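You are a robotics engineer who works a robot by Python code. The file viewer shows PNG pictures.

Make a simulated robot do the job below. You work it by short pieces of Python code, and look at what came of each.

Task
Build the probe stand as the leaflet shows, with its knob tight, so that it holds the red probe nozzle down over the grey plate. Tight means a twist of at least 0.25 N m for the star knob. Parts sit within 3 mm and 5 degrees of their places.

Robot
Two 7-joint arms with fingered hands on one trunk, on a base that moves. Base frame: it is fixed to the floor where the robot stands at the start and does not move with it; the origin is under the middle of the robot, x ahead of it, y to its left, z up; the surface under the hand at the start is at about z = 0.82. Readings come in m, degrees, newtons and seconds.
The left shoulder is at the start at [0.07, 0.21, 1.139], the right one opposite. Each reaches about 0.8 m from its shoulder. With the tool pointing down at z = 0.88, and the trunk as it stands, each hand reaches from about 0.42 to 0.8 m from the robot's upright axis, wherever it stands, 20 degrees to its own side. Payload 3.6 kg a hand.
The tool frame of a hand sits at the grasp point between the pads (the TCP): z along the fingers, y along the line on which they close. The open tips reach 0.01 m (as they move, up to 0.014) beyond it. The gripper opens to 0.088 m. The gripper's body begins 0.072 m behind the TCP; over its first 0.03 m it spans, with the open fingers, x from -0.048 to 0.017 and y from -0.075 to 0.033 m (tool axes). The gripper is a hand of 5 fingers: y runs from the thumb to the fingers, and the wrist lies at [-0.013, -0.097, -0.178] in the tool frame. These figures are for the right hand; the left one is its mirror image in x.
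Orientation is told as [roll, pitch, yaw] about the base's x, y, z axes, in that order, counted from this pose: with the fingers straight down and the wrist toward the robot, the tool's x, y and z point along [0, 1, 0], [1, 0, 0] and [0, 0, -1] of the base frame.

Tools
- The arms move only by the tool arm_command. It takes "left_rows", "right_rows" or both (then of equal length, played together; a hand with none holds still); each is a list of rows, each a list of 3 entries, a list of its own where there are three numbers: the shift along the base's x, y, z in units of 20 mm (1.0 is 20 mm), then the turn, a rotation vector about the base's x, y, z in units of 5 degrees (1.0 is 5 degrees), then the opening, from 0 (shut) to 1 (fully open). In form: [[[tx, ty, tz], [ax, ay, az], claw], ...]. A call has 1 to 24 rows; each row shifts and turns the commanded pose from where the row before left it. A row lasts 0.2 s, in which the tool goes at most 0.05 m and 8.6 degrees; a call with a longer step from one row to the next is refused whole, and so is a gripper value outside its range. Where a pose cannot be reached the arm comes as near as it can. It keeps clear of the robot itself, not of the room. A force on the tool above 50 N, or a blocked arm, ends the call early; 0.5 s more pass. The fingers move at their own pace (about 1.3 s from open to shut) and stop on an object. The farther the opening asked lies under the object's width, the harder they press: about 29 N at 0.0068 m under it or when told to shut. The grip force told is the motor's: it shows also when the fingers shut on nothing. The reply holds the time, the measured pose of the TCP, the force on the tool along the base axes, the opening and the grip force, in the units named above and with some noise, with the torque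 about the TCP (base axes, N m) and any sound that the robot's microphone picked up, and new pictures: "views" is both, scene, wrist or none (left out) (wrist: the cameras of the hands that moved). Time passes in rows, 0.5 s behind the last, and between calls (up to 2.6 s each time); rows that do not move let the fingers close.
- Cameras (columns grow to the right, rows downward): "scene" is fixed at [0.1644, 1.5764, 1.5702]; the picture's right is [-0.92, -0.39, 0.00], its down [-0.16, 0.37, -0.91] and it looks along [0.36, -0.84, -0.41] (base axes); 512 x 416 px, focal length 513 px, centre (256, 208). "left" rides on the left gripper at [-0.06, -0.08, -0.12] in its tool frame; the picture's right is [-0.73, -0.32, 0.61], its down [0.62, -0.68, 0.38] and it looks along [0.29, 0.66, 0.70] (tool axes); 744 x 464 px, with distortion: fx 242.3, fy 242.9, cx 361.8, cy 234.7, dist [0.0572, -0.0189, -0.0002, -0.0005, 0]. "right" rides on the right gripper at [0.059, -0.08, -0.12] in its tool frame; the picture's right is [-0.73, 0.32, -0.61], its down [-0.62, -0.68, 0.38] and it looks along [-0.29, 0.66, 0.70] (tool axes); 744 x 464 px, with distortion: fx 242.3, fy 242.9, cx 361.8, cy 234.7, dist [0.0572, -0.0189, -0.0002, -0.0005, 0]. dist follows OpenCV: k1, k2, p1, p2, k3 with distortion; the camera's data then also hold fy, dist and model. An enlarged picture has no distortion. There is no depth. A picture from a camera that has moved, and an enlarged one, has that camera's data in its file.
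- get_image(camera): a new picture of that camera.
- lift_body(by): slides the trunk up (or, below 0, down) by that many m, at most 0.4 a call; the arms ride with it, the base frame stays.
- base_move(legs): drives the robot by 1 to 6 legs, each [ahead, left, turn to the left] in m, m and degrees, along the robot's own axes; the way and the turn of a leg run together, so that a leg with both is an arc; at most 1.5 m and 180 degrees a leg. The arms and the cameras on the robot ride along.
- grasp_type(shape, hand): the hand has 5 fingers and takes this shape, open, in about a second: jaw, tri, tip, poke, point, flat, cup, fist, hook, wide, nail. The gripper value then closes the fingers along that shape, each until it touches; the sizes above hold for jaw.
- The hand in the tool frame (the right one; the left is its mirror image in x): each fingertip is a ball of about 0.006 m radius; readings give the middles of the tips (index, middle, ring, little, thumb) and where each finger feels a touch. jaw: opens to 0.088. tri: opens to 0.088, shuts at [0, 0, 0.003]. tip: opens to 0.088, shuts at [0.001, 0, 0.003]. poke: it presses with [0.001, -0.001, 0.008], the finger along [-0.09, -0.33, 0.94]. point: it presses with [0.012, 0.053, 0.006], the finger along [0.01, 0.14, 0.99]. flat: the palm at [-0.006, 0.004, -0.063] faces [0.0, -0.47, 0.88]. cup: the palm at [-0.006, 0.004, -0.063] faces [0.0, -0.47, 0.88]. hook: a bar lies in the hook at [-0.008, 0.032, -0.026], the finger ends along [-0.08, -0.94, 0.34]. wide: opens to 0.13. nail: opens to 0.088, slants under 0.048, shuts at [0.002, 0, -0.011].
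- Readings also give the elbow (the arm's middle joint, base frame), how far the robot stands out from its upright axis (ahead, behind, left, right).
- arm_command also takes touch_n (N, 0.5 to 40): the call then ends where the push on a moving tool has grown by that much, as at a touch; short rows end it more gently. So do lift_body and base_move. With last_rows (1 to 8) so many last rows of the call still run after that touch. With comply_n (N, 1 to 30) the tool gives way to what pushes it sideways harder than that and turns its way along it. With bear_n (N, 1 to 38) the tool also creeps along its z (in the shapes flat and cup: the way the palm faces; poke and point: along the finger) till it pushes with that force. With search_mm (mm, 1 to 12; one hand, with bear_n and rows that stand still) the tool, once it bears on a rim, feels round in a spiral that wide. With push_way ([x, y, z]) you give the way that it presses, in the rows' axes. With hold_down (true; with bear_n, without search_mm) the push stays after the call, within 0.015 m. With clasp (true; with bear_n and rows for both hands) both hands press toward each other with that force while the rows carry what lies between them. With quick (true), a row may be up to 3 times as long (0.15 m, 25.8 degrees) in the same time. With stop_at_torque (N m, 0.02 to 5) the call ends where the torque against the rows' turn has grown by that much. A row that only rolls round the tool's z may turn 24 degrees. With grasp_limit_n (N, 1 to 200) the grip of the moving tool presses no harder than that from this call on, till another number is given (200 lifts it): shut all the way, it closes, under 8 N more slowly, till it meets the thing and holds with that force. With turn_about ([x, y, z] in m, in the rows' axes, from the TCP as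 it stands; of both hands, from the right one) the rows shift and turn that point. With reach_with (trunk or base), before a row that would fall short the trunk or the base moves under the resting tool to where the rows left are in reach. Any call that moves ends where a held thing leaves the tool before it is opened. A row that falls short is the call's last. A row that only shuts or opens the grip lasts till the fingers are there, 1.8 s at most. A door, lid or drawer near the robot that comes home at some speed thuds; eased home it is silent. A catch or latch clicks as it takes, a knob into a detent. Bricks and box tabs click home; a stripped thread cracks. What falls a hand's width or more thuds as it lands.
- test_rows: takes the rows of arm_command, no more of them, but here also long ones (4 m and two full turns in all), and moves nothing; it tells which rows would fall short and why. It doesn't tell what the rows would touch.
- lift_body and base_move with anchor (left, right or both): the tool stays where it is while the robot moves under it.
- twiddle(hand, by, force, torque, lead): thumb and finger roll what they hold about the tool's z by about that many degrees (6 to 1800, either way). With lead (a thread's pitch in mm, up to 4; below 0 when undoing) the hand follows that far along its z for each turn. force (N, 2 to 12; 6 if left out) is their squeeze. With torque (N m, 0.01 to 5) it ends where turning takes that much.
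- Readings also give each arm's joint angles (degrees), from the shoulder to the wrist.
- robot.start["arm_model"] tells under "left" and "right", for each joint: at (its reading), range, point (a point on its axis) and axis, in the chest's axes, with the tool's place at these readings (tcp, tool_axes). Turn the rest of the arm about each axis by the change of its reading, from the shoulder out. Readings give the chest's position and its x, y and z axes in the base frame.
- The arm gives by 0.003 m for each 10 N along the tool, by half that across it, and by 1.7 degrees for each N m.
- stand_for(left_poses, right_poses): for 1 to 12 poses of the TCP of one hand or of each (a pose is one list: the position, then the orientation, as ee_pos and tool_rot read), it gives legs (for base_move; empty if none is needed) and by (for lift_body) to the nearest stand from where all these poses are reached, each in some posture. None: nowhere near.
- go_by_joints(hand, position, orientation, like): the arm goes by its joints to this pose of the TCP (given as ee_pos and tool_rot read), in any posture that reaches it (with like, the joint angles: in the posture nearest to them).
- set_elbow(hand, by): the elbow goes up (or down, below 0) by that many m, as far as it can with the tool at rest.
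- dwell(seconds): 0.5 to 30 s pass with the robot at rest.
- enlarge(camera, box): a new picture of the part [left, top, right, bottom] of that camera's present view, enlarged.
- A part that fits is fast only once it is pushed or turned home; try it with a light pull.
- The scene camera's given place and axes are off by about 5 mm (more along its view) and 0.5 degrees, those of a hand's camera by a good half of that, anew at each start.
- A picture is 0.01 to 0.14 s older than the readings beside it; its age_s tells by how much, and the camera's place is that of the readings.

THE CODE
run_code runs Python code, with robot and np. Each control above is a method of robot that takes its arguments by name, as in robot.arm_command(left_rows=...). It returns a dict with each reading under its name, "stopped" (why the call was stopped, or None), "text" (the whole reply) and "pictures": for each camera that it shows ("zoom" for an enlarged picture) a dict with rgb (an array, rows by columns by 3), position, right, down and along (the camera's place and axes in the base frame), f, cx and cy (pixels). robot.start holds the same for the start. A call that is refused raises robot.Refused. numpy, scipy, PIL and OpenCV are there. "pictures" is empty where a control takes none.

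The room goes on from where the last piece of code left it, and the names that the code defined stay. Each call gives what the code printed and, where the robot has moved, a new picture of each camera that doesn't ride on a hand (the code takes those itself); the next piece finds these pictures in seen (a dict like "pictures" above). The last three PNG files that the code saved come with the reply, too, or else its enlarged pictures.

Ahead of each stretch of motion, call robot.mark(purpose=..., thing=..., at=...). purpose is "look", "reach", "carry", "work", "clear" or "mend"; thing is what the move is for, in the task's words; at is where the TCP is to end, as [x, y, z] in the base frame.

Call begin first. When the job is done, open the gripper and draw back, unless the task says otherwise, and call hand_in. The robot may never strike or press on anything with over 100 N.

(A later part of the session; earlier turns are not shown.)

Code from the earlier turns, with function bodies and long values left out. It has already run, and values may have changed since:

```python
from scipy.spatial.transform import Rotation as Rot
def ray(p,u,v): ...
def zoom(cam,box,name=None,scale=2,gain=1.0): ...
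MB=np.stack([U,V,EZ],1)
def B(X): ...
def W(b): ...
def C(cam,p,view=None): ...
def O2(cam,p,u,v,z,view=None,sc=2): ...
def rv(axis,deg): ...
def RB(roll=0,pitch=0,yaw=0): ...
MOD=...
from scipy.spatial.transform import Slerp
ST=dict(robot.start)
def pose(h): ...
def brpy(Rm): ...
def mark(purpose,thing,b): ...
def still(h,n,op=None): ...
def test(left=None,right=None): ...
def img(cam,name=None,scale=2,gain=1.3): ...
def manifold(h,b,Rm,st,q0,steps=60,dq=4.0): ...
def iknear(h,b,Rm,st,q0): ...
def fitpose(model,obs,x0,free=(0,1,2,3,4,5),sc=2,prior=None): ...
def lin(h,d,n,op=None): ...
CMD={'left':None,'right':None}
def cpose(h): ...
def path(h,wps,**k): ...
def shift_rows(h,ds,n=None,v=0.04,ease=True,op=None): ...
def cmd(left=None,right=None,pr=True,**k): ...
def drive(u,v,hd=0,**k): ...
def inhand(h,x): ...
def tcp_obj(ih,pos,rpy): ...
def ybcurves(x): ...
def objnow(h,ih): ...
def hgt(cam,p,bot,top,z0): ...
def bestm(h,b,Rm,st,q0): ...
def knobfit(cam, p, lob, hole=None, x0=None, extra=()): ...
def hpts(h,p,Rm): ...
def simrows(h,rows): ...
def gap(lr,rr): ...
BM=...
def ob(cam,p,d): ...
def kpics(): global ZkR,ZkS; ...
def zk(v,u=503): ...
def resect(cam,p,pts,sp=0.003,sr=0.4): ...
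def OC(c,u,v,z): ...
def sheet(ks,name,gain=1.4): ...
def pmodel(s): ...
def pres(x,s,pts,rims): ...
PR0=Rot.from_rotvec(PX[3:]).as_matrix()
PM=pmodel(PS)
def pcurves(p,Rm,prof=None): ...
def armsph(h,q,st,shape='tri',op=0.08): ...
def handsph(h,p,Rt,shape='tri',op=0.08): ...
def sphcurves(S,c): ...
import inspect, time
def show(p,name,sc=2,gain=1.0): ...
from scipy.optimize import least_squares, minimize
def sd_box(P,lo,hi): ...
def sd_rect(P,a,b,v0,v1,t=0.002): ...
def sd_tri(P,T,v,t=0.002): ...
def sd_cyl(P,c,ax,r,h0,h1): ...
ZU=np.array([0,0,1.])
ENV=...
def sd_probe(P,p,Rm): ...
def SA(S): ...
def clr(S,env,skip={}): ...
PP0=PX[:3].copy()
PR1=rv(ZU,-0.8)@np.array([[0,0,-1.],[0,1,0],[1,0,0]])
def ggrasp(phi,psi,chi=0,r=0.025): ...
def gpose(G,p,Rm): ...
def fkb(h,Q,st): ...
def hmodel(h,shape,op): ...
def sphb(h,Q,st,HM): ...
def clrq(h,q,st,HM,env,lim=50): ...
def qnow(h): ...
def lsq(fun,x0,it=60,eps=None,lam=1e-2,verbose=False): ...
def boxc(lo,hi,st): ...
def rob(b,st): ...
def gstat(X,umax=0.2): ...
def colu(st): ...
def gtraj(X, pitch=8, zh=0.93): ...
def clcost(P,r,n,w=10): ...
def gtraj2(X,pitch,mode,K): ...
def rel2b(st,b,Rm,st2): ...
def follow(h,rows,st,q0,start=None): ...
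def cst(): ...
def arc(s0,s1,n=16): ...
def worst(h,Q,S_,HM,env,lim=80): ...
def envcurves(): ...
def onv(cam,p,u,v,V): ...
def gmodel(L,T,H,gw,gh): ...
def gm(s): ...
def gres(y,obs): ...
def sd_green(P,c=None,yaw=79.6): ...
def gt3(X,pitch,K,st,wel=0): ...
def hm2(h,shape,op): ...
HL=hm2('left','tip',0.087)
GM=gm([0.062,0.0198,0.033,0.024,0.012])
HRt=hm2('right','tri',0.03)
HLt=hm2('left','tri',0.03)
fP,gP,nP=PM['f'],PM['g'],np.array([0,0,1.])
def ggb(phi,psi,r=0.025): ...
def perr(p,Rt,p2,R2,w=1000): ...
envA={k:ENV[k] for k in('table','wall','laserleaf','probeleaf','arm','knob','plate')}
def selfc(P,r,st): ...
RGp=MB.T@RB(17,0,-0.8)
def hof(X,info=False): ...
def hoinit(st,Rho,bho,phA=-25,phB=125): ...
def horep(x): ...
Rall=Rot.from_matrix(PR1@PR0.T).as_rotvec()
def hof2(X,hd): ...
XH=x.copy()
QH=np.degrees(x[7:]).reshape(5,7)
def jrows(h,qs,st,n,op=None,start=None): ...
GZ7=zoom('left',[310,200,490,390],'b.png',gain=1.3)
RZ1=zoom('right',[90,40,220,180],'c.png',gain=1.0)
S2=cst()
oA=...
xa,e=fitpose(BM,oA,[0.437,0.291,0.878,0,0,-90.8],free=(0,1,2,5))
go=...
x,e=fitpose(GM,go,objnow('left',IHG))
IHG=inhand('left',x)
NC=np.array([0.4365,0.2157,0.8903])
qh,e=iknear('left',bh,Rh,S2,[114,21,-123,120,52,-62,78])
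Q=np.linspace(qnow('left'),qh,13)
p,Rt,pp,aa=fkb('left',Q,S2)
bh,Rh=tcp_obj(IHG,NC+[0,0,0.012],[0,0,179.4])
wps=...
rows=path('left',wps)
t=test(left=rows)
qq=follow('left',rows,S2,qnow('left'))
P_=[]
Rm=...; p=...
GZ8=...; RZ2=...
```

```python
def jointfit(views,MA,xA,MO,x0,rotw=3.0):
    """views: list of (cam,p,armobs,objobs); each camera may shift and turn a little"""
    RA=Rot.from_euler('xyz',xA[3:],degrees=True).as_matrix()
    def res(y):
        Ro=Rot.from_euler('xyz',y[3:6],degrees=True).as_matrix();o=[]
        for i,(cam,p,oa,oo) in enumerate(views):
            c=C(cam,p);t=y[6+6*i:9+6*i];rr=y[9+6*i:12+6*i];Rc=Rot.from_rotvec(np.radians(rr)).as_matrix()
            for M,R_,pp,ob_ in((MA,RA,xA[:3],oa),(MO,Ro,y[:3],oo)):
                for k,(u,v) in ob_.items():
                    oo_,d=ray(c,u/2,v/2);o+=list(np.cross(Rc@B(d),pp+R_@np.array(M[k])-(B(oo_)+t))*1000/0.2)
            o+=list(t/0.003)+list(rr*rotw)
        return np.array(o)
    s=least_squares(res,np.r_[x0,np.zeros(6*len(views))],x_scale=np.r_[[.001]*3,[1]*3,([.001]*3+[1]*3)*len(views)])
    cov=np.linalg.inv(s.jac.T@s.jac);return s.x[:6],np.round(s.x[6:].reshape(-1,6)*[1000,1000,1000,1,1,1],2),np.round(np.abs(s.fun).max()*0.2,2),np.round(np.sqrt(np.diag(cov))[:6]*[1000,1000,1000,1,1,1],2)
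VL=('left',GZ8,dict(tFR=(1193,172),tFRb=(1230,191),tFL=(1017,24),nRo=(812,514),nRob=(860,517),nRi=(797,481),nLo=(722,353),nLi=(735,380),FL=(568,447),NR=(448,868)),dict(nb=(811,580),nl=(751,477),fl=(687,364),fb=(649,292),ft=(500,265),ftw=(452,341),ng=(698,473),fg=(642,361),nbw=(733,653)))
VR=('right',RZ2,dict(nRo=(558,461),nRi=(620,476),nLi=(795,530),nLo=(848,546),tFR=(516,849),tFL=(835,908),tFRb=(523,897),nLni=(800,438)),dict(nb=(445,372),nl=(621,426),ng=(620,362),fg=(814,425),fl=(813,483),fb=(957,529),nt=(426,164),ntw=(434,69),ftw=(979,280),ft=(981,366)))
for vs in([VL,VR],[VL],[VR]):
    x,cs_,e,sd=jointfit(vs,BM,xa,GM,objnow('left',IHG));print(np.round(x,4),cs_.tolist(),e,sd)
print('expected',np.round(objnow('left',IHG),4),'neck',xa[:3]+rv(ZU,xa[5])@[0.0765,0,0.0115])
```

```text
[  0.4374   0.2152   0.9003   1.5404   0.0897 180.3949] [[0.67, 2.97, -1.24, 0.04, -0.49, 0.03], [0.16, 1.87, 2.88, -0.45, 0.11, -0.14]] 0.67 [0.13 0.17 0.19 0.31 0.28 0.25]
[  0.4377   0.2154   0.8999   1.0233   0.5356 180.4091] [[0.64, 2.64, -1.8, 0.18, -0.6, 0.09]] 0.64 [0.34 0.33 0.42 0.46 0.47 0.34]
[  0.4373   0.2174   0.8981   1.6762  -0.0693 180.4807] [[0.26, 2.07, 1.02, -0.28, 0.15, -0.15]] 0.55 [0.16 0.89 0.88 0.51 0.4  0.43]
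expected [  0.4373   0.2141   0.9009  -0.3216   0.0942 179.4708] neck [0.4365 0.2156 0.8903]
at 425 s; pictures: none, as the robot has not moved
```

```python
x,_,_,_=jointfit([VL,VR],BM,xa,GM,objnow('left',IHG))
def corrmove(h,x,tp,trpy):
    """TCP target so that the thing, seen at x, comes to tp/trpy"""
    p,Rt=pose(h);Ro=Rot.from_euler('xyz',x[3:],degrees=True).as_matrix();R1=Rot.from_euler('xyz',trpy,degrees=True).as_matrix();D=R1@Ro.T
    return np.array(tp)+D@(B(p)-x[:3]),MB@D@MB.T@Rt
NC=np.array([0.4365,0.2156,0.8903])
b1,R1=corrmove('left',x,NC+[0,0,0.003],[0,0,179.45]);print(np.round(b1,4),np.round(brpy(R1),1),'cmd now',np.round(B(cpose('left')[0]),4))
lag=B(pose('left')[0]-cpose('left')[0]);b1c=b1-0.6*lag
mark('carry','green rest',b1);cmd(left=path('left',[(b1c,R1,None)],n=3),touch_n=3)
print('miss',np.round((B(pose('left')[0])-b1)*1000,1))
GZ8=zoom('left',[290,170,530,400],'b.png',gain=1.2);RZ2=zoom('right',[90,20,220,160],'c.png',gain=1.1)
```

```text
[0.4371 0.2121 0.9182] [19.4 -0.3 -1. ] cmd now [0.4373 0.214  0.9267]
t 425.9 stopped: None
  left [0.4358 0.2109 0.9189] [19.5 -0.5 -1.1] F [-0.2 -0.8  1.1] T [-0.02  0.02  0.04] op 0.0592 gf 11.1 q [  94.   27. -105.  121.   44.  -77.   65.]
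   left_touch [[-0.0006, 0.0298, 0.0033], None, None, None, [-0.0005, -0.0325, 0.0037]]
   left joints allow a turn about the tool's z of [140.0, -80.0]
   lag mm left [-0.8 -2.2 -0.2]
miss [-1.3 -1.2  0.7]
at 426 s; pictures: scene, b.png, c.png
```

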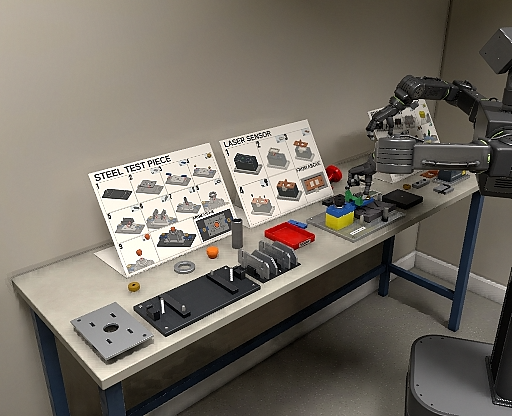

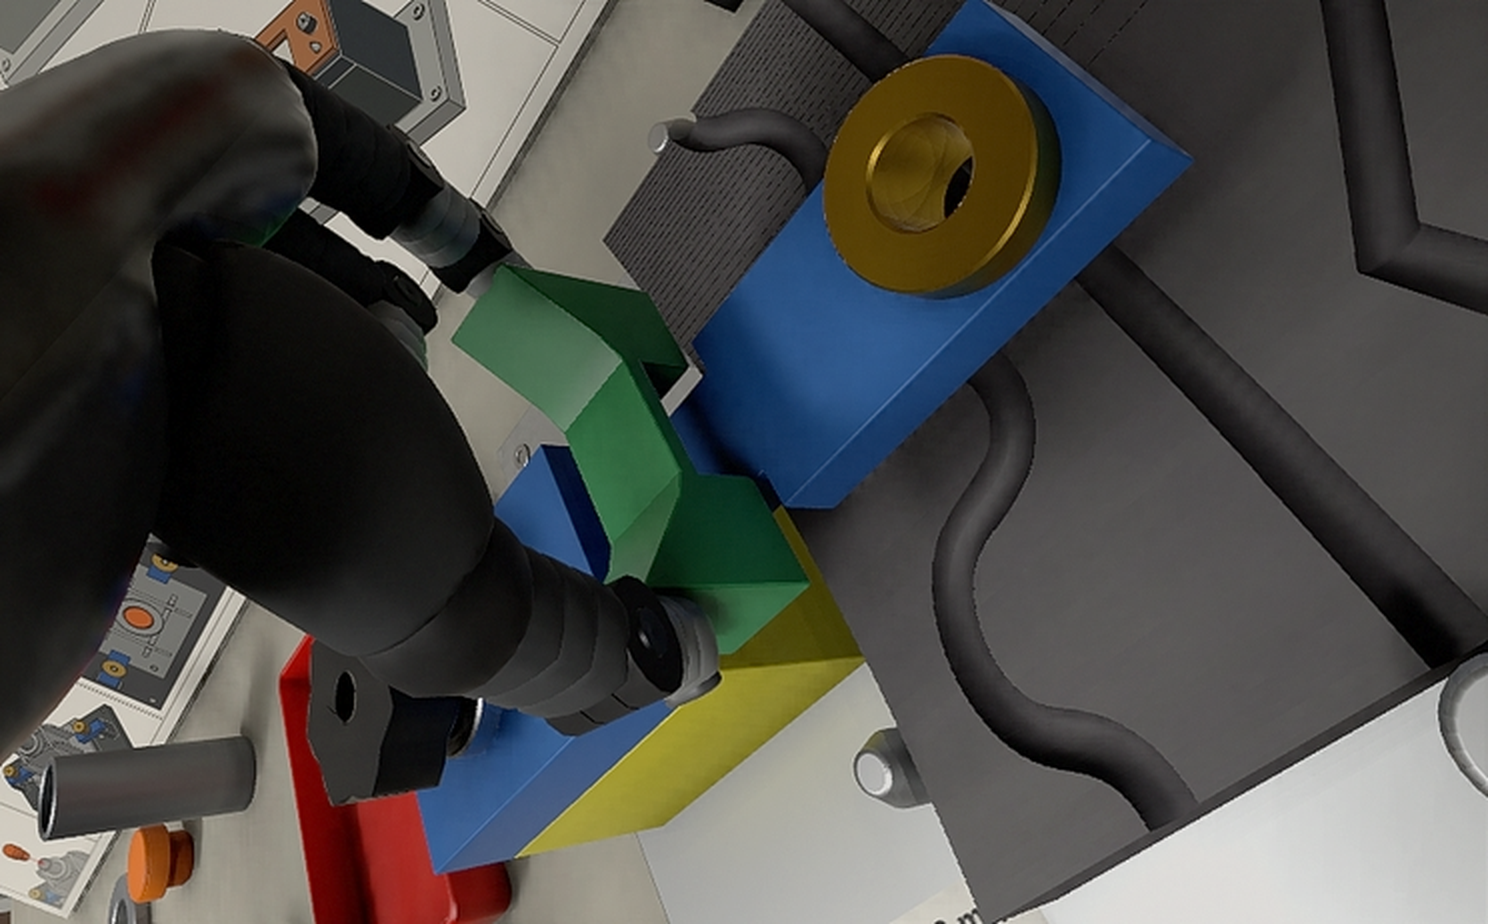

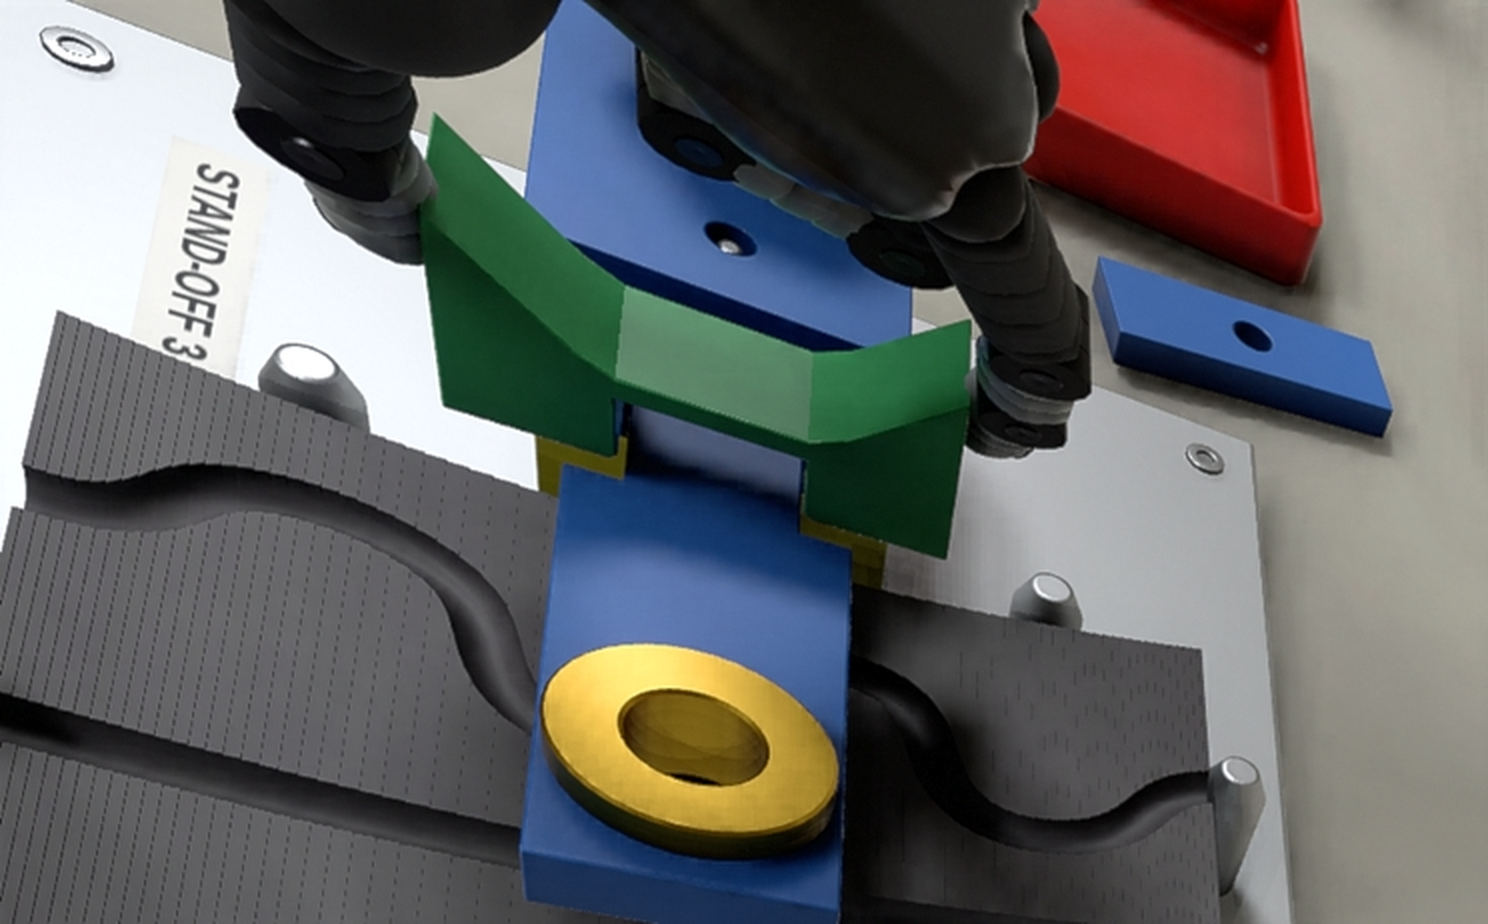

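```python
VL=('left',GZ8,dict(tFR=(1150,138),tFRb=(1193,159),nRo=(782,505),nRob=(835,508),nRi=(763,472),nLo=(692,346),nLi=(703,373),FL=(543,446),NR=(436,875)),dict(nb=(809,582),nl=(750,477),fl=(687,364),fb=(649,292),ft=(500,265),ftw=(452,341),ng=(698,473),fg=(642,361),nbw=(731,655)))
VR=('right',RZ2,dict(nRo=(562,463),nRi=(624,478),nLi=(799,532),nLo=(852,548),tFR=(520,851),tFL=(839,910),tFRb=(527,899)),dict(nb=(442,403),nl=(614,456),ng=(613,398),fg=(806,460),fl=(805,513),fb=(947,559),nt=(421,207),ntw=(433,112),ftw=(970,319),ft=(970,405)))
for vs in([VL],[VR],[VL,VR]):
    x,cs_,e,sd=jointfit(vs,BM,xa,GM,objnow('left',IHG));print(np.round(x,4),e,sd,'rel mm',np.round((x[:3]-NC)*1000,1))
```

```text
[  0.4371   0.2157   0.8929  -0.9605   0.2883 179.3149] 0.71 [0.36 0.36 0.43 0.46 0.46 0.35] rel mm [0.6 0.1 2.6]
[  0.4362   0.2181   0.8909   0.0792  -0.1348 179.4126] 0.41 [0.17 0.91 0.9  0.5  0.39 0.41] rel mm [-0.3  2.5  0.6]
[  0.4364   0.2151   0.8937  -0.1833  -0.0913 179.2514] 0.81 [0.13 0.18 0.19 0.3  0.28 0.26] rel mm [-0.1 -0.5  3.4]
at 426 s; pictures: none, as the robot has not moved
```

```python
z0=B(pose('left')[0]);mark('carry','green rest',z0+[0,0.0004,-0.0155])
r=cmd(left=lin('left',[0,0.0005,-0.003],1)+lin('left',[0,0.0002,-0.017],6),touch_n=3)
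print('went',np.round((B(pose('left')[0])-z0)*1000,1))
GZ8=zoom('left',[290,170,530,400],'b.png',gain=1.2);RZ2=zoom('right',[90,20,220,160],'c.png',gain=1.1)
```

```text
t 428.0 stopped: stopped in row 7 (left hand): the force on the tool changed by as much as was asked; the commanded pose now lies on the row's line, as far along as the tool got
  left [0.4368 0.2119 0.9036] [19.5 -0.5 -1.1] F [-0.4  0.1  0.9] T [0.01 0.02 0.01] op 0.0587 gf 10.7 q [ 102.   24. -116.  120.   44.  -70.   73.]
   left_touch [[0.0006, 0.0313, 0.0044], None, None, None, [0.001, -0.0312, 0.0034]]
   left joints allow a turn about the tool's z of [140.0, -80.0]
went [  1.    1.  -15.3]
at 428 s; pictures: scene, b.png, c.png
```

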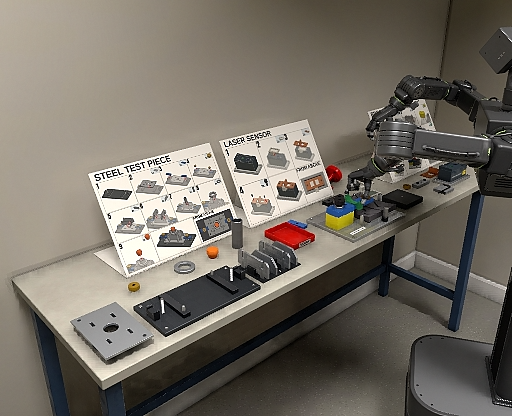

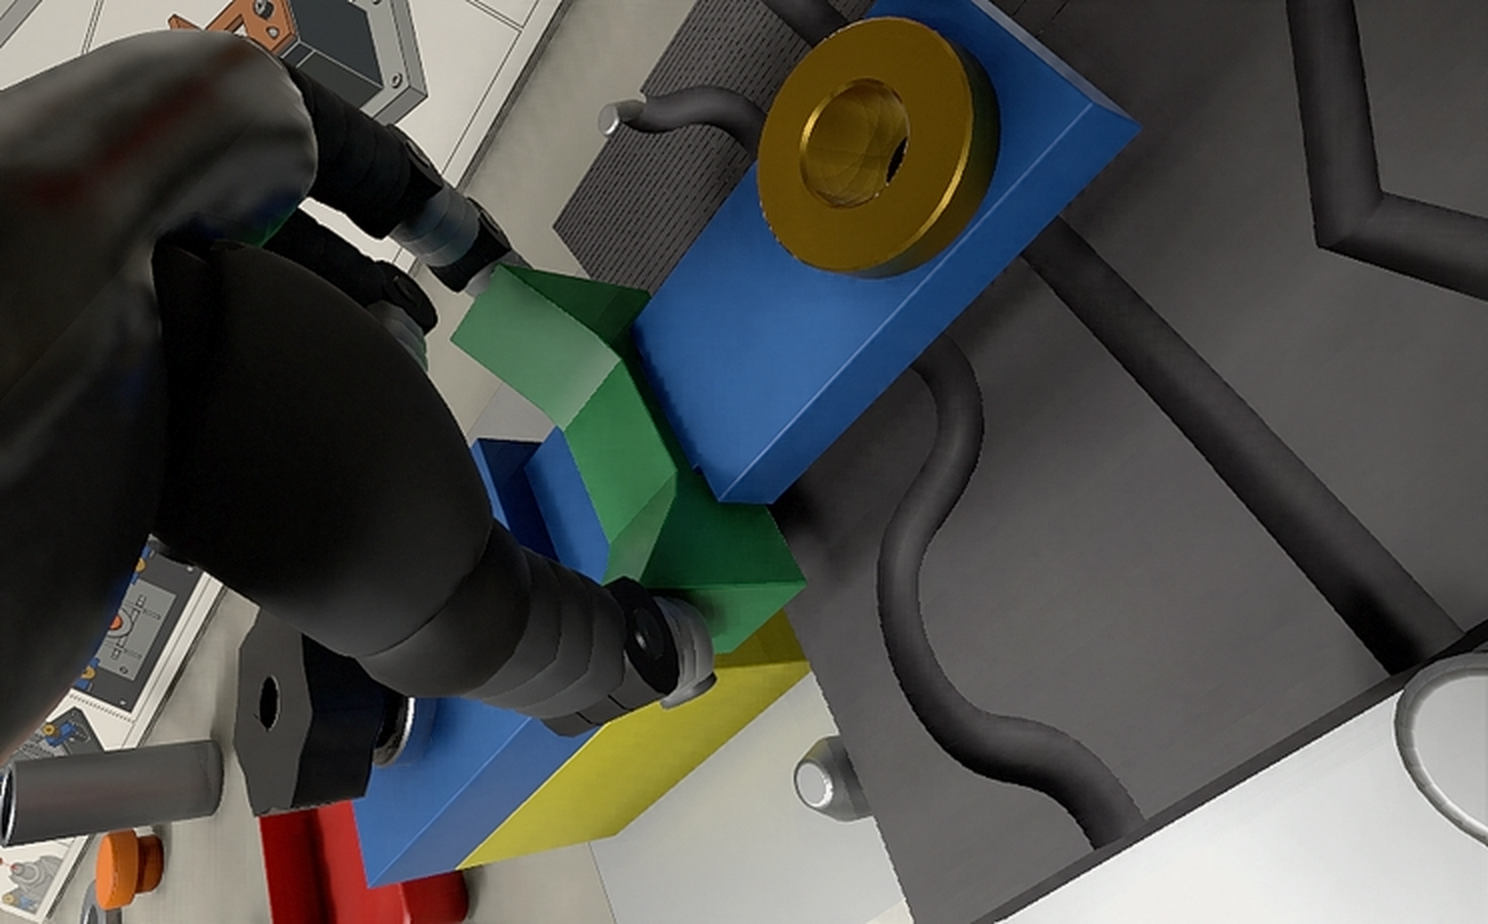

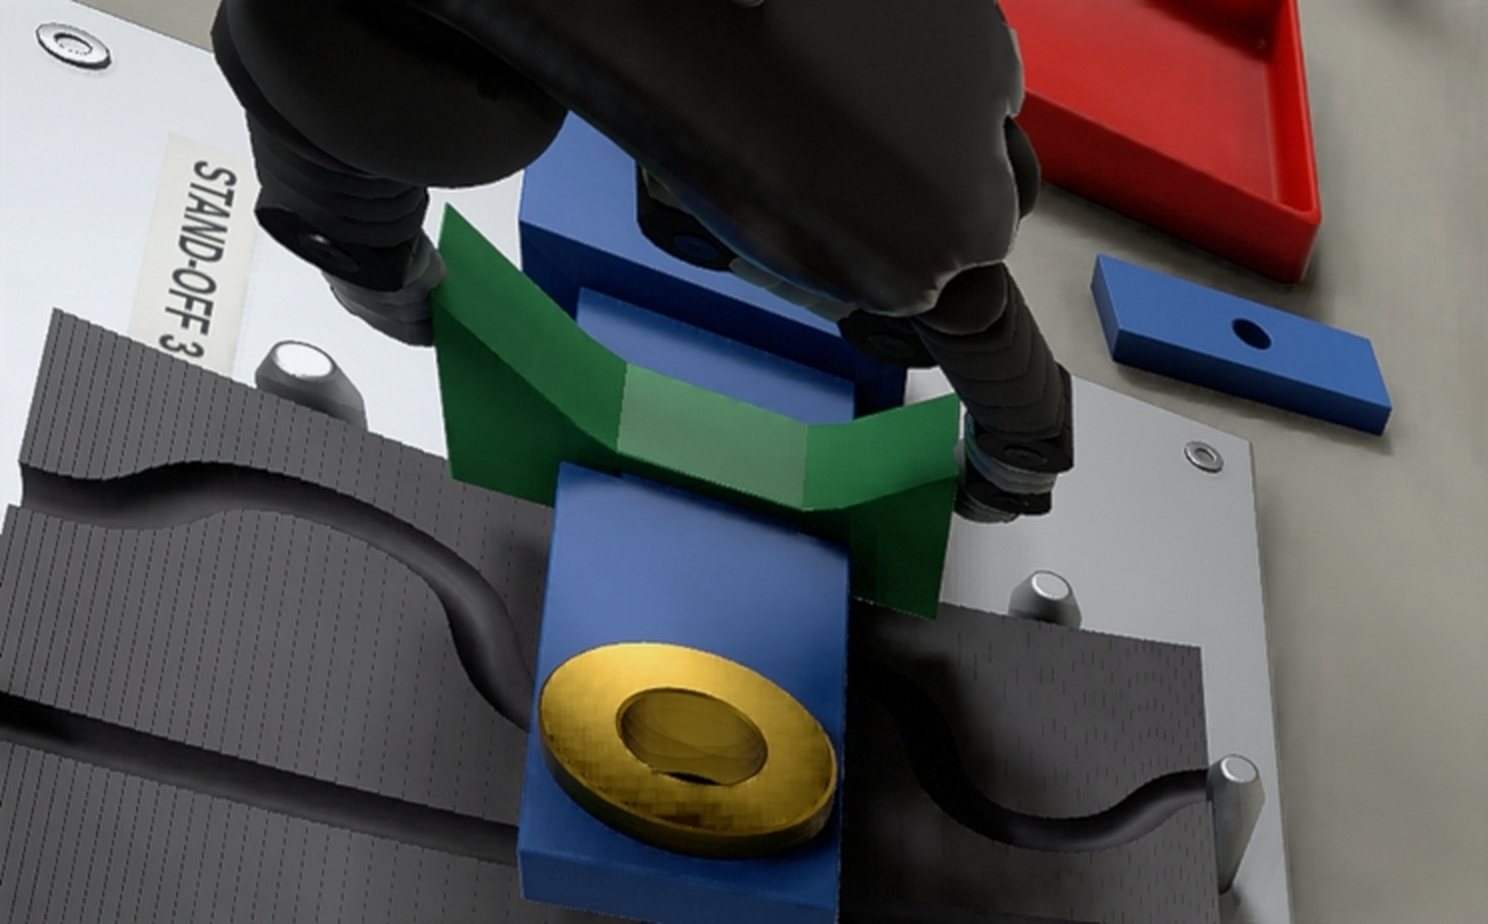

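```python
ENV['rest']=lambda P:sd_box(P,[0.4055,0.2055,0.878],[0.4675,0.2257,0.9115]);envA['rest']=ENV['rest']
S2=cst();PP1=np.array([0.4358,0.1516,0.862])
def hof3(X):
    return np.concatenate([hof(X),(X[:,:2]-S2[:2])*3000,(np.degrees(X[:,2:3])-S2[2])*20,(np.degrees(X[:,4:5])+15)*1,(np.degrees(X[:,6:7])-135)*1],1)
envA.pop('rest');x,c=lsq(hof3,XH,it=80);horep(x);XH=x.copy();QH=np.degrees(x[7:]).reshape(5,7);envA['rest']=ENV['rest']
S_,po,Ro,dd,_,_=hof(x[None],True);po=po[0];Ro=Ro[0]
GA=ggrasp(*np.degrees(x[3:5]));GB=ggrasp(*np.degrees(x[5:7]))
bA,RA=gpose(GA,PP0,PR0);zA=B(RA[:,2]);print('pick',np.round(bA,4),np.round(brpy(RA),1),np.round(zA,2))
bR,RR=gpose(GA,po,Ro);bL,RL=gpose(GB,po,Ro);print('Rho',np.round(bR,3),np.round(B(RR[:,2]),2),'Lho',np.round(bL,3),np.round(B(RL[:,2]),2))
bI,RI=gpose(GB,PP1,PR1);print('ins',np.round(bI,3),np.round(brpy(RI)))
HRo=hm2('right','tri',0.045)
wr=[([0.62,-0.035,0.99],None,None),(bA-0.045*zA,RA,0.5),(bA,RA,0.5)];wr[0]=(wr[0][0],Slerp([0,1],Rot.from_matrix([pose('right')[1],RA]))(0.6).as_matrix(),None)
rr=path('right',wr);qr=follow('right',rr,S2,qnow('right'));print(len(rr),np.round(qr[-1]),np.round(fkb('right',qr[-1],S2)[2][0,3],2),worst('right',qr,S2,HRo,dict(ENV,probe=lambda P:sd_probe(P,PP0,PR0))))
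b0,R0=B(pose('left')[0]),pose('left')[1];bS=bL-0.07*B(RL[:,2])
wl=[(b0+[0,-0.005,0.04],None,0.9),(bS,RL,0.6)];lr=path('left',wl);ql=follow('left',lr,S2,qnow('left'));print(len(lr),np.round(bS,3),np.round(ql[::4]),np.round(ql[-1]),np.round(fkb('left',ql[-1],S2)[2][0,3],2),worst('left',ql,S2,HL,ENV))
```

```text
stand [ 0.046 -0.058 31.131  1.138] grasps [-19. -15. 136. 135.] flange [0.526 0.147 1.006] a [-0.89 -0.45 -0.  ] f [-0.23 -0.13  0.97] n [-0.45  0.89  0.01] gap 32
     Rpick [  91.   48. -102.   76.   95.  -60.  -43.] elb [ 0.51 -0.27  1.14] {'laserleaf': (36, 'knuck')}
     Rho [ 88.  52. -91.  90. 135. -62.  93.] elb [ 0.51 -0.28  1.13] {}
     Lho [ 107.   29. -122.  126.    9.  -44.  -89.] elb [0.16 0.41 1.21] {}
     Lins [ 107.   46. -117.  125.   80.  -26.  -59.] elb [0.08 0.45 1.19] {'arm': (38, 'tip')}
     Lgreen [ 109.   22. -122.  120.   48.  -62.   77.] elb [0.19 0.38 1.22] {'plate': (23, 'tip'), 'arm': (25, 'tip'), 'knob': (35, 'curl')}
pick [ 0.7125 -0.0086  0.8852] [-12.9  21.6  94.8] [ 0.25 -0.34 -0.91]
Rho [0.543 0.125 1.015] [-0.71  0.7  -0.07] Lho [0.499 0.155 1.009] [ 0.92 -0.35  0.17]
ins [0.417 0.212 0.953] [ 46.  15. -91.]
12 [ 86.  49. -95.  76.  90. -63. -43.] [ 0.51 -0.27  1.13] {'probe': (11, 'tip', 10), 'laserleaf': (16, 'knuck', 9), 'table': (40, 'tip', 11), 'probeleaf': (46, 'fore', 11)}
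28 [0.434 0.179 0.997] [[ 110.   20. -121.  123.   43.  -65.   51.]
 [ 117.   15. -123.  127.   41.  -68.   40.]
 [ 122.    9. -129.  131.   34.  -70.   30.]
 [ 126.    4. -135.  135.   24.  -70.   20.]
 [ 130.   -1. -144.  138.   11.  -70.   11.]
 [ 128.    4. -148.  139.   -2.  -68.  -11.]
 [ 125.   17. -148.  139.  -11.  -58.  -42.]] [ 124.   22. -148.  138.  -14.  -50.  -57.] [0.16 0.38 1.29] {'rest': (14, 'tip', 0), 'arm': (28, 'tip', 0), 'plate': (41, 'tip', 0), 'knob': (47, 'tip', 0), 'pins': (64, 'knuck', 25)}
at 428 s; pictures: none, as the robot has not moved
```

```python
envA.pop('rest')
def hof4(X):
    Qs=np.degrees(X[:,7:]).reshape(len(X),5,7)
    return np.concatenate([hof3(X),np.maximum(0,Qs[:,1:3,3]-108)*0.3,np.maximum(0,-112-Qs[:,1:3,2])*0.2,np.maximum(0,np.abs(Qs[:,1:3,5])-52)*0.3,np.maximum(0,np.radians(-32)-X[:,3:4])*100],1)
sols=[];t0=time.time();rs=np.random.RandomState(0)
ax=Rall/np.linalg.norm(Rall)
inits=[XH]+[hoinit(tuple(S2[:3]),Rot.from_rotvec(ax*np.pi*fr).as_matrix()@PR0,b,-20,135) for fr in(0.3,0.5,0.7,-0.3,-0.5,-0.7) for b in([0.5,0.18,1.05],)]
for x0 in inits:
    x,c=lsq(hof4,x0,it=100)
    if all(np.abs(x-s[1]).max()>0.2 for s in sols): sols.append((c,x));print(len(sols)-1,round(c,1),round(time.time()-t0));horep(x)
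envA['rest']=ENV['rest']
```

```text
0 23.7 2
  stand [ 0.046 -0.058 31.131  1.138] grasps [-19. -15. 137. 135.] flange [0.592 0.199 1.057] a [-0.91 -0.33 -0.25] f [-0.44 -0.24  0.87] n [-0.36  0.93  0.07] gap 32
     Rpick [  92.   48. -104.   76.   96.  -60.  -43.] elb [ 0.51 -0.26  1.14] {'laserleaf': (36, 'knuck')}
     Rho [ 95.  46. -93.  80. 134. -52.  88.] elb [ 0.52 -0.25  1.16] {}
     Lho [ 101.   34. -113.  109.    4.  -25. -108.] elb [0.14 0.42 1.18] {}
     Lins [ 102.   48. -111.  126.   79.  -30.  -60.] elb [0.08 0.45 1.17] {'arm': (38, 'tip')}
     Lgreen [ 109.   22. -122.  120.   48.  -62.   77.] elb [0.19 0.38 1.22] {'plate': (23, 'tip'), 'arm': (25, 'tip'), 'knob': (35, 'curl')}
1 23.1 13
  stand [ 0.046 -0.058 31.131  1.138] grasps [-25. -15. 140. 135.] flange [0.534 0.336 1.024] a [-0.95  0.07 -0.31] f [-0.52 -0.6   0.6 ] n [-0.15  0.76  0.63] gap 33
     Rpick [ 84.  51. -92.  82.  83. -61. -41.] elb [ 0.51 -0.28  1.12] {'laserleaf': (35, 'knuck')}
     Rho [ 60.  28. -69.  81. 134. -16.  64.] elb [ 0.49 -0.17  1.01] {}
     Lho [ 103.   53. -112.   99.  100.  -17.  112.] elb [0.05 0.46 1.17] {}
     Lins [ 111.   46. -122.  127.   74.  -20.  -55.] elb [0.08 0.45 1.2 ] {'arm': (38, 'tip')}
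     Lgreen [ 109.   22. -123.  120.   48.  -62.   78.] elb [0.19 0.38 1.22] {'plate': (23, 'tip'), 'arm': (25, 'tip'), 'knob': (35, 'curl')}
at 428 s; pictures: none, as the robot has not moved
```

```python
envA.pop('rest')
def hof5(X):
    S_,po,Ro,dd,_,_=hof(X,True);return np.concatenate([hof4(X),((po+Ro@PM['ci'])[:,2:]-1.03)*100],1)
x,c=lsq(hof5,sols[0][1],it=60);horep(x);XH=x.copy();QH=np.degrees(x[7:]).reshape(5,7);envA['rest']=ENV['rest']
S_,po,Ro,dd,_,_=hof(x[None],True);po=po[0];Ro=Ro[0]
GA=ggrasp(*np.degrees(x[3:5]));GB=ggrasp(*np.degrees(x[5:7]))
bA,RA=gpose(GA,PP0,PR0);zA=B(RA[:,2]);bR,RR=gpose(GA,po,Ro);bL,RL=gpose(GB,po,Ro);bI,RI=gpose(GB,PP1,PR1)
print('Rho',np.round(bR,3),np.round(B(RR[:,2]),2),'Lho',np.round(bL,3),np.round(B(RL[:,2]),2))
PSP2=np.array([[a,0,0] for a in np.linspace(0,0.165,12)]+[PM['ci']+0.008*fP+0.03*(np.cos(a)*gP+np.sin(a)*nP) for a in np.arange(0,6.2,0.39)]+[PM['ci']-t*fP for t in(0.01,0.025,0.04)])
PSR=np.array([0.006,0.0075,0.0075,0.011,0.011,0.011,0.008,0.006,0.005,0.004,0.004,0.004]+[0.009]*16+[0.0065]*3)
def probe_along(h,Q,st,G):
    p,Rt,_,_=fkb(h,Q,st);Ro_=Rt@G[1].T;po_=p-Ro_@G[0];return po_[:,None]+np.einsum('nij,kj->nki',Ro_,PSP2)
def pworst(P,env,lim=70):
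    out={}
    for k,f in env.items():
        d=f(P.reshape(-1,3)).reshape(len(P),-1)-PSR;i,j=np.unravel_index(d.argmin(),d.shape);out[k]=(round(d[i,j]*1000),int(j),int(i))
    return {k:v for k,v in sorted(out.items(),key=lambda t:t[1][0]) if v[0]<lim}
def sl(R0,R1,t): return Slerp([0,1],Rot.from_matrix([R0,R1]))(t).as_matrix()
b0,R0=B(pose('left')[0]),pose('left')[1]
print('left turn',np.degrees(Rot.from_matrix(RL@R0.T).magnitude()))
wl=[(b0+[0,-0.004,0.035],None,0.9),([0.50,0.215,0.99],sl(R0,RL,0.3),0.9),(bL,RL,0.9)];lr=path('left',wl,w=8);ql=follow('left',lr,S2,qnow('left'));print(len(lr),np.round(ql[::3]),np.round(ql[-1]),np.round(fkb('left',ql[-1],S2)[2][0,3],2),worst('left',ql,S2,HL,ENV))
bAh=bA-0.02*zA+[-0.008,-0.004,0.02]
wr=[([0.63,-0.04,0.985],sl(pose('right')[1],RA,0.6),None),(bAh,RA,0.5),(bA-0.012*zA,RA,0.5),(bA,RA,0.5)]
rr=path('right',wr);qr=follow('right',rr,S2,qnow('right'));print(len(rr),np.round(qr[-1]),worst('right',qr,S2,HRo,dict(ENV,probe=lambda P:sd_probe(P,PP0,PR0))))
print('right turn',np.degrees(Rot.from_matrix(RR@RA.T).as_rotvec()))
Q=np.linspace(qr[-1],QH[1],11);p,Rt,_,_=fkb('right',Q,S2);P=probe_along('right',Q,S2,GA)
for i in range(11): print(np.round(p[i],3),np.round(np.degrees(Rot.from_matrix(MB@Rt[i]@RA.T).as_rotvec())),'noz',np.round(P[i,0]-p[i],2),'tail',np.round(P[i,11]-p[i],2))
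```

```text
stand [ 0.046 -0.058 31.131  1.138] grasps [-19. -15. 138. 135.] flange [0.577 0.227 1.031] a [-0.92 -0.36 -0.18] f [-0.39 -0.2   0.9 ] n [-0.37  0.93  0.04] gap 32
     Rpick [  92.   48. -104.   76.   97.  -60.  -43.] elb [ 0.51 -0.26  1.14] {'laserleaf': (36, 'knuck')}
     Rho [ 93.  40. -95.  77. 134. -52.  90.] elb [ 0.52 -0.22  1.15] {}
     Lho [  98.   39. -113.  109.    5.  -21. -109.] elb [0.12 0.44 1.16] {}
     Lins [ 101.   48. -110.  126.   78.  -30.  -61.] elb [0.07 0.45 1.17] {'arm': (38, 'tip')}
     Lgreen [ 109.   22. -122.  120.   48.  -62.   77.] elb [0.19 0.38 1.22] {'plate': (23, 'tip'), 'arm': (25, 'tip'), 'knob': (35, 'curl')}
Rho [0.591 0.203 1.04 ] [-0.62  0.78 -0.1 ] Lho [0.55  0.238 1.03 ] [ 0.84 -0.47  0.26]
left turn 163.18419281914962
22 [[ 115.   16. -130.  126.   36.  -59.   31.]
 [ 122.    8. -130.  120.   36.  -62.   24.]
 [ 124.    4. -136.  119.   25.  -61.   16.]
 [ 126.    2. -143.  119.   12.  -59.    8.]
 [ 126.    4. -148.  118.   -2.  -56.   -2.]
 [ 123.   11. -148.  115.  -15.  -49.  -20.]
 [ 122.   17. -148.  112.  -28.  -39.  -34.]
 [ 122.   20. -148.  109.  -38.  -31.  -41.]] [ 122.   20. -148.  109.  -38.  -31.  -41.] [0.17 0.37 1.28] {'arm': (10, 'tip', 0), 'rest': (20, 'tip', 0), 'plate': (28, 'tip', 0), 'knob': (31, 'tip', 0), 'table': (74, 'tip', 0), 'pins': (76, 'knuck', 0)}
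22 [ 86.  48. -95.  76.  91. -63. -43.] {'probe': (12, 'tip', 21), 'laserleaf': (29, 'knuck', 19), 'table': (40, 'tip', 21), 'probeleaf': (46, 'fore', 21)}
right turn [  39.7726   79.1858 -117.7701]
[ 0.713 -0.009  0.885] [-0. -0. -0.] noz [-0.05  0.06 -0.05] tail [ 0.11  0.03 -0.05]
[0.694 0.014 0.892] [  8.   4. -12.] noz [-0.04  0.08 -0.04] tail [ 0.11  0.01 -0.06]
[0.676 0.038 0.902] [ 15.   9. -24.] noz [-0.03  0.09 -0.03] tail [ 0.1  -0.   -0.07]
[0.658 0.061 0.915] [ 21.  15. -36.] noz [-0.01  0.09 -0.02] tail [ 0.08 -0.02 -0.09]
[0.643 0.085 0.93 ] [ 27.  22. -48.] noz [ 0.    0.1  -0.01] tail [ 0.06 -0.03 -0.1 ]
[0.629 0.108 0.947] [ 32.  30. -60.] noz [ 0.02  0.09 -0.01] tail [ 0.04 -0.03 -0.11]
[0.617 0.13  0.966] [ 37.  38. -72.] noz [ 0.03  0.09 -0.01] tail [ 0.01 -0.03 -0.12]
[0.607 0.151 0.986] [ 40.  48. -83.] noz [ 0.05  0.08 -0.02] tail [-0.02 -0.03 -0.12]
[0.6   0.17  1.007] [ 41.  58. -95.] noz [ 0.06  0.07 -0.03] tail [-0.04 -0.02 -0.11]
[0.594 0.187 1.027] [  42.   68. -106.] noz [ 0.06  0.06 -0.04] tail [-0.07 -0.01 -0.1 ]
[0.591 0.203 1.045] [  40.   79. -118.] noz [ 0.06  0.06 -0.05] tail [-0.09 -0.   -0.08]
at 428 s; pictures: none, as the robot has not moved
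```

```python
q1,_=iknear('left',b0+[0.015,-0.002,0.075],R0,S2,qnow('left'))
Q=np.linspace(q1,QH[2],9);p,Rt,pp,_=fkb('left',Q,S2);print(np.round(p,3).tolist(),worst('left',Q,S2,hm2('left','tri',0.088),ENV))
# later carry, from both postures
for q0 in(QH[2],ql[-1]):
    st_=(W(bL),RL);w2=[([0.48,0.225,1.035],sl(RL,RI,0.55),None),(bI+[0,0,0.055],RI,None),(bI,RI,None)];r2=path('left',w2,start=st_);q2=follow('left',r2,S2,q0,st_)
    print(len(r2),np.round(q2[-1]),np.round(np.min(np.minimum(q2-MOD['left']['rng'][:,0],MOD['left']['rng'][:,1]-q2),0)),pworst(probe_along('left',q2[:-3],S2,GB),ENV),worst('left',q2,S2,HLt,ENV,50))
print('turn',np.degrees(Rot.from_matrix(RI@RL.T).as_rotvec()))
# right lift
uB=B(RL[:,2]);st_=(W(bA),RA)
w3=[(bA+[-0.004,-0.008,0.03],RA,None),([0.665,-0.025,0.985],sl(RA,RR,0.1),None),([0.61,0.02,1.04],sl(RA,RR,0.45),None),([0.61,0.11,1.055],sl(RA,RR,0.8),None),(bR+0.055*uB,RR,None)]
r3=path('right',w3,start=st_);q3=follow('right',r3,S2,qr[-1],st_);P=probe_along('right',q3,S2,GA)
print(len(r3),np.round(q3[::4]),np.round(q3[-1]),pworst(P[2:],ENV),worst('right',q3,S2,HRt,ENV,50))
SL_=sphb('left',QH[2],S2,hm2('left','tri',0.05));SR_=sphb('right',q3,S2,HRt)
print('probe-left',np.round((np.linalg.norm(P[:,:,None]-SL_[0][0][None,None],axis=3)-PSR[:,None]-SL_[1]).min((1,2))*1000))
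print('right-left',np.round((np.linalg.norm(SR_[0][:,:,None]-SL_[0][0][None,None],axis=3)-SR_[1][:,None]-SL_[1]).min((1,2))*1000))
```

```text
[[0.452, 0.21, 0.979], [0.475, 0.219, 0.985], [0.498, 0.227, 0.994], [0.519, 0.235, 1.005], [0.536, 0.24, 1.017], [0.548, 0.242, 1.028], [0.555, 0.242, 1.036], [0.555, 0.24, 1.039], [0.55, 0.238, 1.036]] {'rest': (56, 'tip', 0), 'knob': (63, 'tip', 1), 'arm': (74, 'tip', 0)}
22 [ 101.   48. -111.  126.   77.  -29.  -60.] [59. 62. 33. 16. 76. 46. 64.] {'arm': (17, 0, 18), 'rest': (21, 0, 14), 'plate': (44, 0, 18), 'knob': (50, 20, 18), 'laserleaf': (54, 0, 0)} {'rest': (24, 'tip', 21), 'arm': (38, 'tip', 21), 'knob': (44, 'tip', 21)}
22 [ 128.   32. -144.  126.   27.   -3.    4.] [ 27.  43.  -1.  16. 129.  50. 132.] {'arm': (17, 0, 18), 'rest': (21, 0, 14), 'plate': (44, 0, 18), 'knob': (50, 20, 18), 'laserleaf': (54, 0, 0)} {'rest': (24, 'tip', 21), 'arm': (38, 'tip', 21), 'knob': (44, 'tip', 21)}
turn [-56.4455  89.1983  50.5109]
27 [[  88.   50.  -95.   77.   92.  -65.  -43.]
 [  98.   53.  -92.   84.  101.  -81.  -21.]
 [ 106.   50. -101.   79.  115.  -82.   -2.]
 [ 106.   49. -103.   76.  125.  -82.   16.]
 [ 104.   46. -103.   72.  133.  -78.   35.]
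 [ 102.   44. -103.   70.  140.  -71.   54.]
 [  99.   40. -104.   67.  146.  -61.   72.]] [  98.   39. -104.   65.  148.  -58.   78.] {'laserleaf': (18, 0, 24), 'wall': (56, 11, 0)} {'laserleaf': (35, 'knuck', 26), 'probeleaf': (49, 'fore', 0)}
probe-left [248. 227. 206. 192. 181. 171. 162. 153. 145. 137. 129. 123. 116. 111. 105. 101.  97.  95.  93.  87.  75.  63.  54.  47.  43.  40.  39.]
right-left [229. 224. 220. 218. 216. 213. 209. 205. 201. 197. 193. 188. 183. 177. 170. 163. 154. 145. 136. 127. 119. 111. 103.  97.  91.  87.  85.]
at 428 s; pictures: none, as the robot has not moved
```

```python
bS=bL-0.04*uB;qS,_=iknear('left',bS,RL,S2,QH[2]);print(np.round(bS,3),np.round(qS))
HLo=hm2('left','tri',0.088);SL_=sphb('left',qS,S2,HLo);print(clrq('left',qS,S2,HLo,ENV,70))
Q=np.linspace(q1,qS,9);print(np.round(fkb('left',Q,S2)[0],3).tolist(),worst('left',Q,S2,HLo,ENV))
def chk_r(q3):
    P=probe_along('right',q3,S2,GA);SR_=sphb('right',q3,S2,HRt);lo,hi=MOD['right']['rng'].T
    print(len(q3),np.round(q3[-1]),'margin',np.round(np.minimum(q3-lo,hi-q3).min(0)),pworst(P[3:],ENV),worst('right',q3,S2,HRt,ENV,50))
    print('  probe-left',np.round((np.linalg.norm(P[:,:,None]-SL_[0][0][None,None],axis=3)-PSR[:,None]-SL_[1]).min((1,2))*1000)[-10:])
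    print('  right-left',np.round((np.linalg.norm(SR_[0][:,:,None]-SL_[0][0][None,None],axis=3)-SR_[1][:,None]-SL_[1]).min((1,2))*1000)[-10:])
st_=(W(bA),RA);RA2=MB@rv([0,1,0],-8)@MB.T@RA
w3=[(bA+[-0.003,-0.006,0.025],RA,None),([0.665,-0.035,0.975],RA2,None)];r3=path('right',w3,start=st_);q3=follow('right',r3,S2,qr[-1],st_);chk_r(q3)
for via in(None,([0.585,0.05,1.02],0.5),([0.57,0.04,1.0],0.45)):
    if via is None: chk_r(np.linspace(q3[-1],QH[1],24));continue
    st2=(W(w3[-1][0]),RA2);r4=path('right',[(via[0],sl(RA2,RR,via[1]),None),(bR,RR,None)],start=st2,w=8);q4=follow('right',r4,S2,q3[-1],st2);chk_r(q4)
```

```text
[0.516 0.256 1.02 ] [  95.   46. -113.  114.    1.  -20. -110.]
{'knob': (33, 'knuck'), 'rest': (57, 'knuck'), 'arm': (60, 'knuck')}
[[0.452, 0.21, 0.979], [0.473, 0.221, 0.984], [0.492, 0.232, 0.991], [0.509, 0.242, 1.001], [0.523, 0.25, 1.01], [0.53, 0.255, 1.019], [0.532, 0.257, 1.025], [0.527, 0.257, 1.026], [0.516, 0.256, 1.02]] {'knob': (33, 'knuck', 8), 'rest': (56, 'tip', 0), 'arm': (60, 'knuck', 8)}
5 [ 97.  61. -95. 101.  83. -70. -29.] margin [ 73.  73.  52.  43.  72.  11. 129.] {'laserleaf': (51, 3, 0), 'wall': (53, 11, 0)} {'laserleaf': (39, 'knuck', 0), 'probeleaf': (49, 'fore', 0)}
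  probe-left [259. 250. 243. 240. 239.]
  right-left [256. 254. 253. 253. 254.]
24 [ 93.  40. -95.  77. 134. -52.  90.] margin [73. 63. 52. 43. 30. 11. 82.] {'laserleaf': (12, 6, 5), 'plate': (34, 11, 15), 'table': (49, 11, 9), 'rest': (54, 11, 19), 'arm': (69, 11, 18)} {'laserleaf': (47, 'knuck', 11)}
  probe-left [91. 86. 74. 64. 56. 49. 45. 44. 41. 29.]
  right-left [130. 121. 113. 106.  99.  94.  90.  86.  81.  79.]
23 [ 90.  40. -91.  77. 131. -53.  91.] margin [71. 63. 52. 44. 33. -1. 81.] {'plate': (49, 11, 12), 'laserleaf': (51, 0, 19), 'rest': (52, 11, 19), 'arm': (67, 11, 16)} {}
  probe-left [101.  97.  93.  87.  73.  61.  52.  47.  37.  30.]
  right-left [160. 149. 138. 127. 116. 106.  96.  87.  79.  76.]
23 [ 90.  40. -91.  77. 131. -53.  92.] margin [72. 63. 52. 43. 33.  2. 80.] {'plate': (32, 11, 11), 'rest': (50, 11, 18), 'laserleaf': (51, 0, 19), 'arm': (58, 11, 16), 'table': (68, 11, 7)} {}
  probe-left [88. 83. 80. 78. 71. 59. 50. 45. 36. 30.]
  right-left [150. 139. 128. 118. 107.  98.  90.  83.  78.  76.]
at 428 s; pictures: none, as the robot has not moved
```

```python
b0,R0=B(pose('left')[0]),pose('left')[1]
bAh=bA-0.02*zA+[-0.008,-0.004,0.018]
wr=[([0.63,-0.04,0.985],sl(pose('right')[1],RA,0.6),None),(bAh,RA,0.5)]
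rr=path('right',wr,v=0.035,w=6);n=len(rr)
lr=path('left',[(b0+[0,-0.002,0.03],None,0.9),([0.452,0.21,0.979],None,0.9)],n=8,op0=0.9);lr=still('left',1,0.9)+lr+still('left',n-8,0.9);rr=still('right',1)+rr
qr=follow('right',rr,S2,qnow('right'));print(n,np.round(qr[-1]),worst('right',qr,S2,HRo,dict(ENV,probe=lambda P:sd_probe(P,PP0,PR0))))
t=test(left=lr,right=rr)
if 'every row' in t['text']:
    mark('clear','green rest',[0.452,0.21,0.979]);cmd(left=lr[:1]);mark('reach','red probe',bAh);cmd(left=lr[1:],right=rr[1:])
    GZ9=zoom('left',[330,170,570,400],'b.png',gain=1.2);PR_1=img('right','r.png',2,1.3)
```

```text
short 0.02161250274259613
short 0.011770511265411539
30 [ 91.  50. -95.  80.  92. -67. -40.] {'probe': (20, 'tip', 30), 'laserleaf': (29, 'knuck', 30), 'probeleaf': (60, 'wrist', 20), 'table': (77, 'tip', 30)}
Traceback (most recent call last):
  File "code221", line 7, in <module>
    t=test(left=lr,right=rr)
  File "code14", line 63, in test
    r=robot.test_rows(**a); print('test:',r['text']); return r
Refused: the rows must be a list of 1 to 24 entries
at 428 s; pictures: none, as the robot has not moved
```

```python
print(CMD['right'],np.round(B(pose('right')[0]),3),np.round(brpy(pose('right')[1]),1),np.round(bA,3),np.round(brpy(RA),1),np.round(bAh,3),np.round(zA,2))
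print([np.round(brpy(w[1]),1) for w in wr],[w[0] for w in wr])
print(np.round([r[0]+r[1] for r in rr],2))
```

```text
None [ 0.534 -0.047  1.039] [ 0.2 -0.2 49.8] [ 0.713 -0.009  0.885] [  -9.6   58.4 -173.7] [ 0.7   -0.006  0.921] [ 0.25 -0.34 -0.91]
[array([-28.3,  32. , 121.1]), array([  -9.6,   58.4, -173.7])] [[0.63, -0.04, 0.985], array([ 0.6997, -0.0058,  0.9213])]
[[ 0.    0.    0.    0.    0.    0.  ]
 [ 0.12 -0.09 -0.05 -0.28 -0.06  0.48]
 [ 0.22 -0.16 -0.1  -0.51 -0.11  0.88]
 [ 0.23 -0.15 -0.11 -0.51 -0.11  0.88]
 [ 0.23 -0.15 -0.12 -0.51 -0.11  0.88]
 [ 0.24 -0.14 -0.13 -0.51 -0.11  0.88]
 [ 0.25 -0.13 -0.13 -0.51 -0.11  0.88]
 [ 0.25 -0.13 -0.14 -0.51 -0.11  0.88]
 [ 0.26 -0.12 -0.15 -0.51 -0.11  0.88]
 [ 0.26 -0.11 -0.16 -0.51 -0.11  0.88]
 [ 0.27 -0.1  -0.17 -0.51 -0.11  0.88]
 [ 0.27 -0.09 -0.17 -0.51 -0.11  0.88]
 [ 0.27 -0.08 -0.18 -0.51 -0.11  0.88]
 [ 0.28 -0.07 -0.18 -0.51 -0.11  0.88]
 [ 0.28 -0.06 -0.19 -0.51 -0.11  0.88]
 [ 0.29 -0.04 -0.19 -0.51 -0.11  0.88]
 [ 0.29 -0.03 -0.2  -0.51 -0.11  0.88]
 [ 0.29 -0.02 -0.2  -0.51 -0.11  0.88]
 [ 0.3  -0.   -0.2  -0.51 -0.11  0.88]
 [ 0.3   0.   -0.22 -0.51 -0.11  0.88]
 [ 0.31  0.   -0.23 -0.51 -0.11  0.88]
 [ 0.32  0.   -0.25 -0.51 -0.11  0.88]
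 [ 0.33  0.   -0.26 -0.51 -0.11  0.88]
 [ 0.33  0.01 -0.27 -0.51 -0.11  0.88]
 [ 0.34  0.01 -0.28 -0.51 -0.11  0.88]
 [ 0.35  0.01 -0.29 -0.51 -0.11  0.88]
 [ 0.35  0.02 -0.3  -0.51 -0.11  0.88]
 [ 0.36  0.02 -0.31 -0.51 -0.11  0.88]
 [ 0.36  0.02 -0.32 -0.51 -0.11  0.88]
 [ 0.29  0.02 -0.26 -0.41 -0.09  0.7 ]
 [ 0.15  0.01 -0.13 -0.21 -0.05  0.35]]
at 428 s; pictures: none, as the robot has not moved
```

```python
R0=np.array([[0,1,0],[1,0,0],[0,0,-1.]])
for h in('left','right'):
    p,Rt,_,_=fkb(h,qnow(h),cst());print(h,np.round(p[0],4),np.round(B(pose(h)[0]),4),np.round(brpy(MB@Rt[0]),1),np.round(brpy(pose(h)[1]),1))
print(np.round(brpy(RA),1),np.round(brpy(RI),1),np.round(brpy(MB@RGp),1))
```

```text
left [0.4356 0.2121 0.9054] [0.4368 0.2119 0.9036] [19.5 -0.7 -1. ] [19.5 -0.5 -1.1]
right [ 0.5331 -0.047   1.0412] [ 0.5342 -0.0466  1.039 ] [-0.1 -0.4 49.8] [ 0.2 -0.2 49.8]
[-12.4  21.6  94.8] [ 47.5  15.  -90.8] [17.   0.  -0.8]
at 428 s; pictures: none, as the robot has not moved
```

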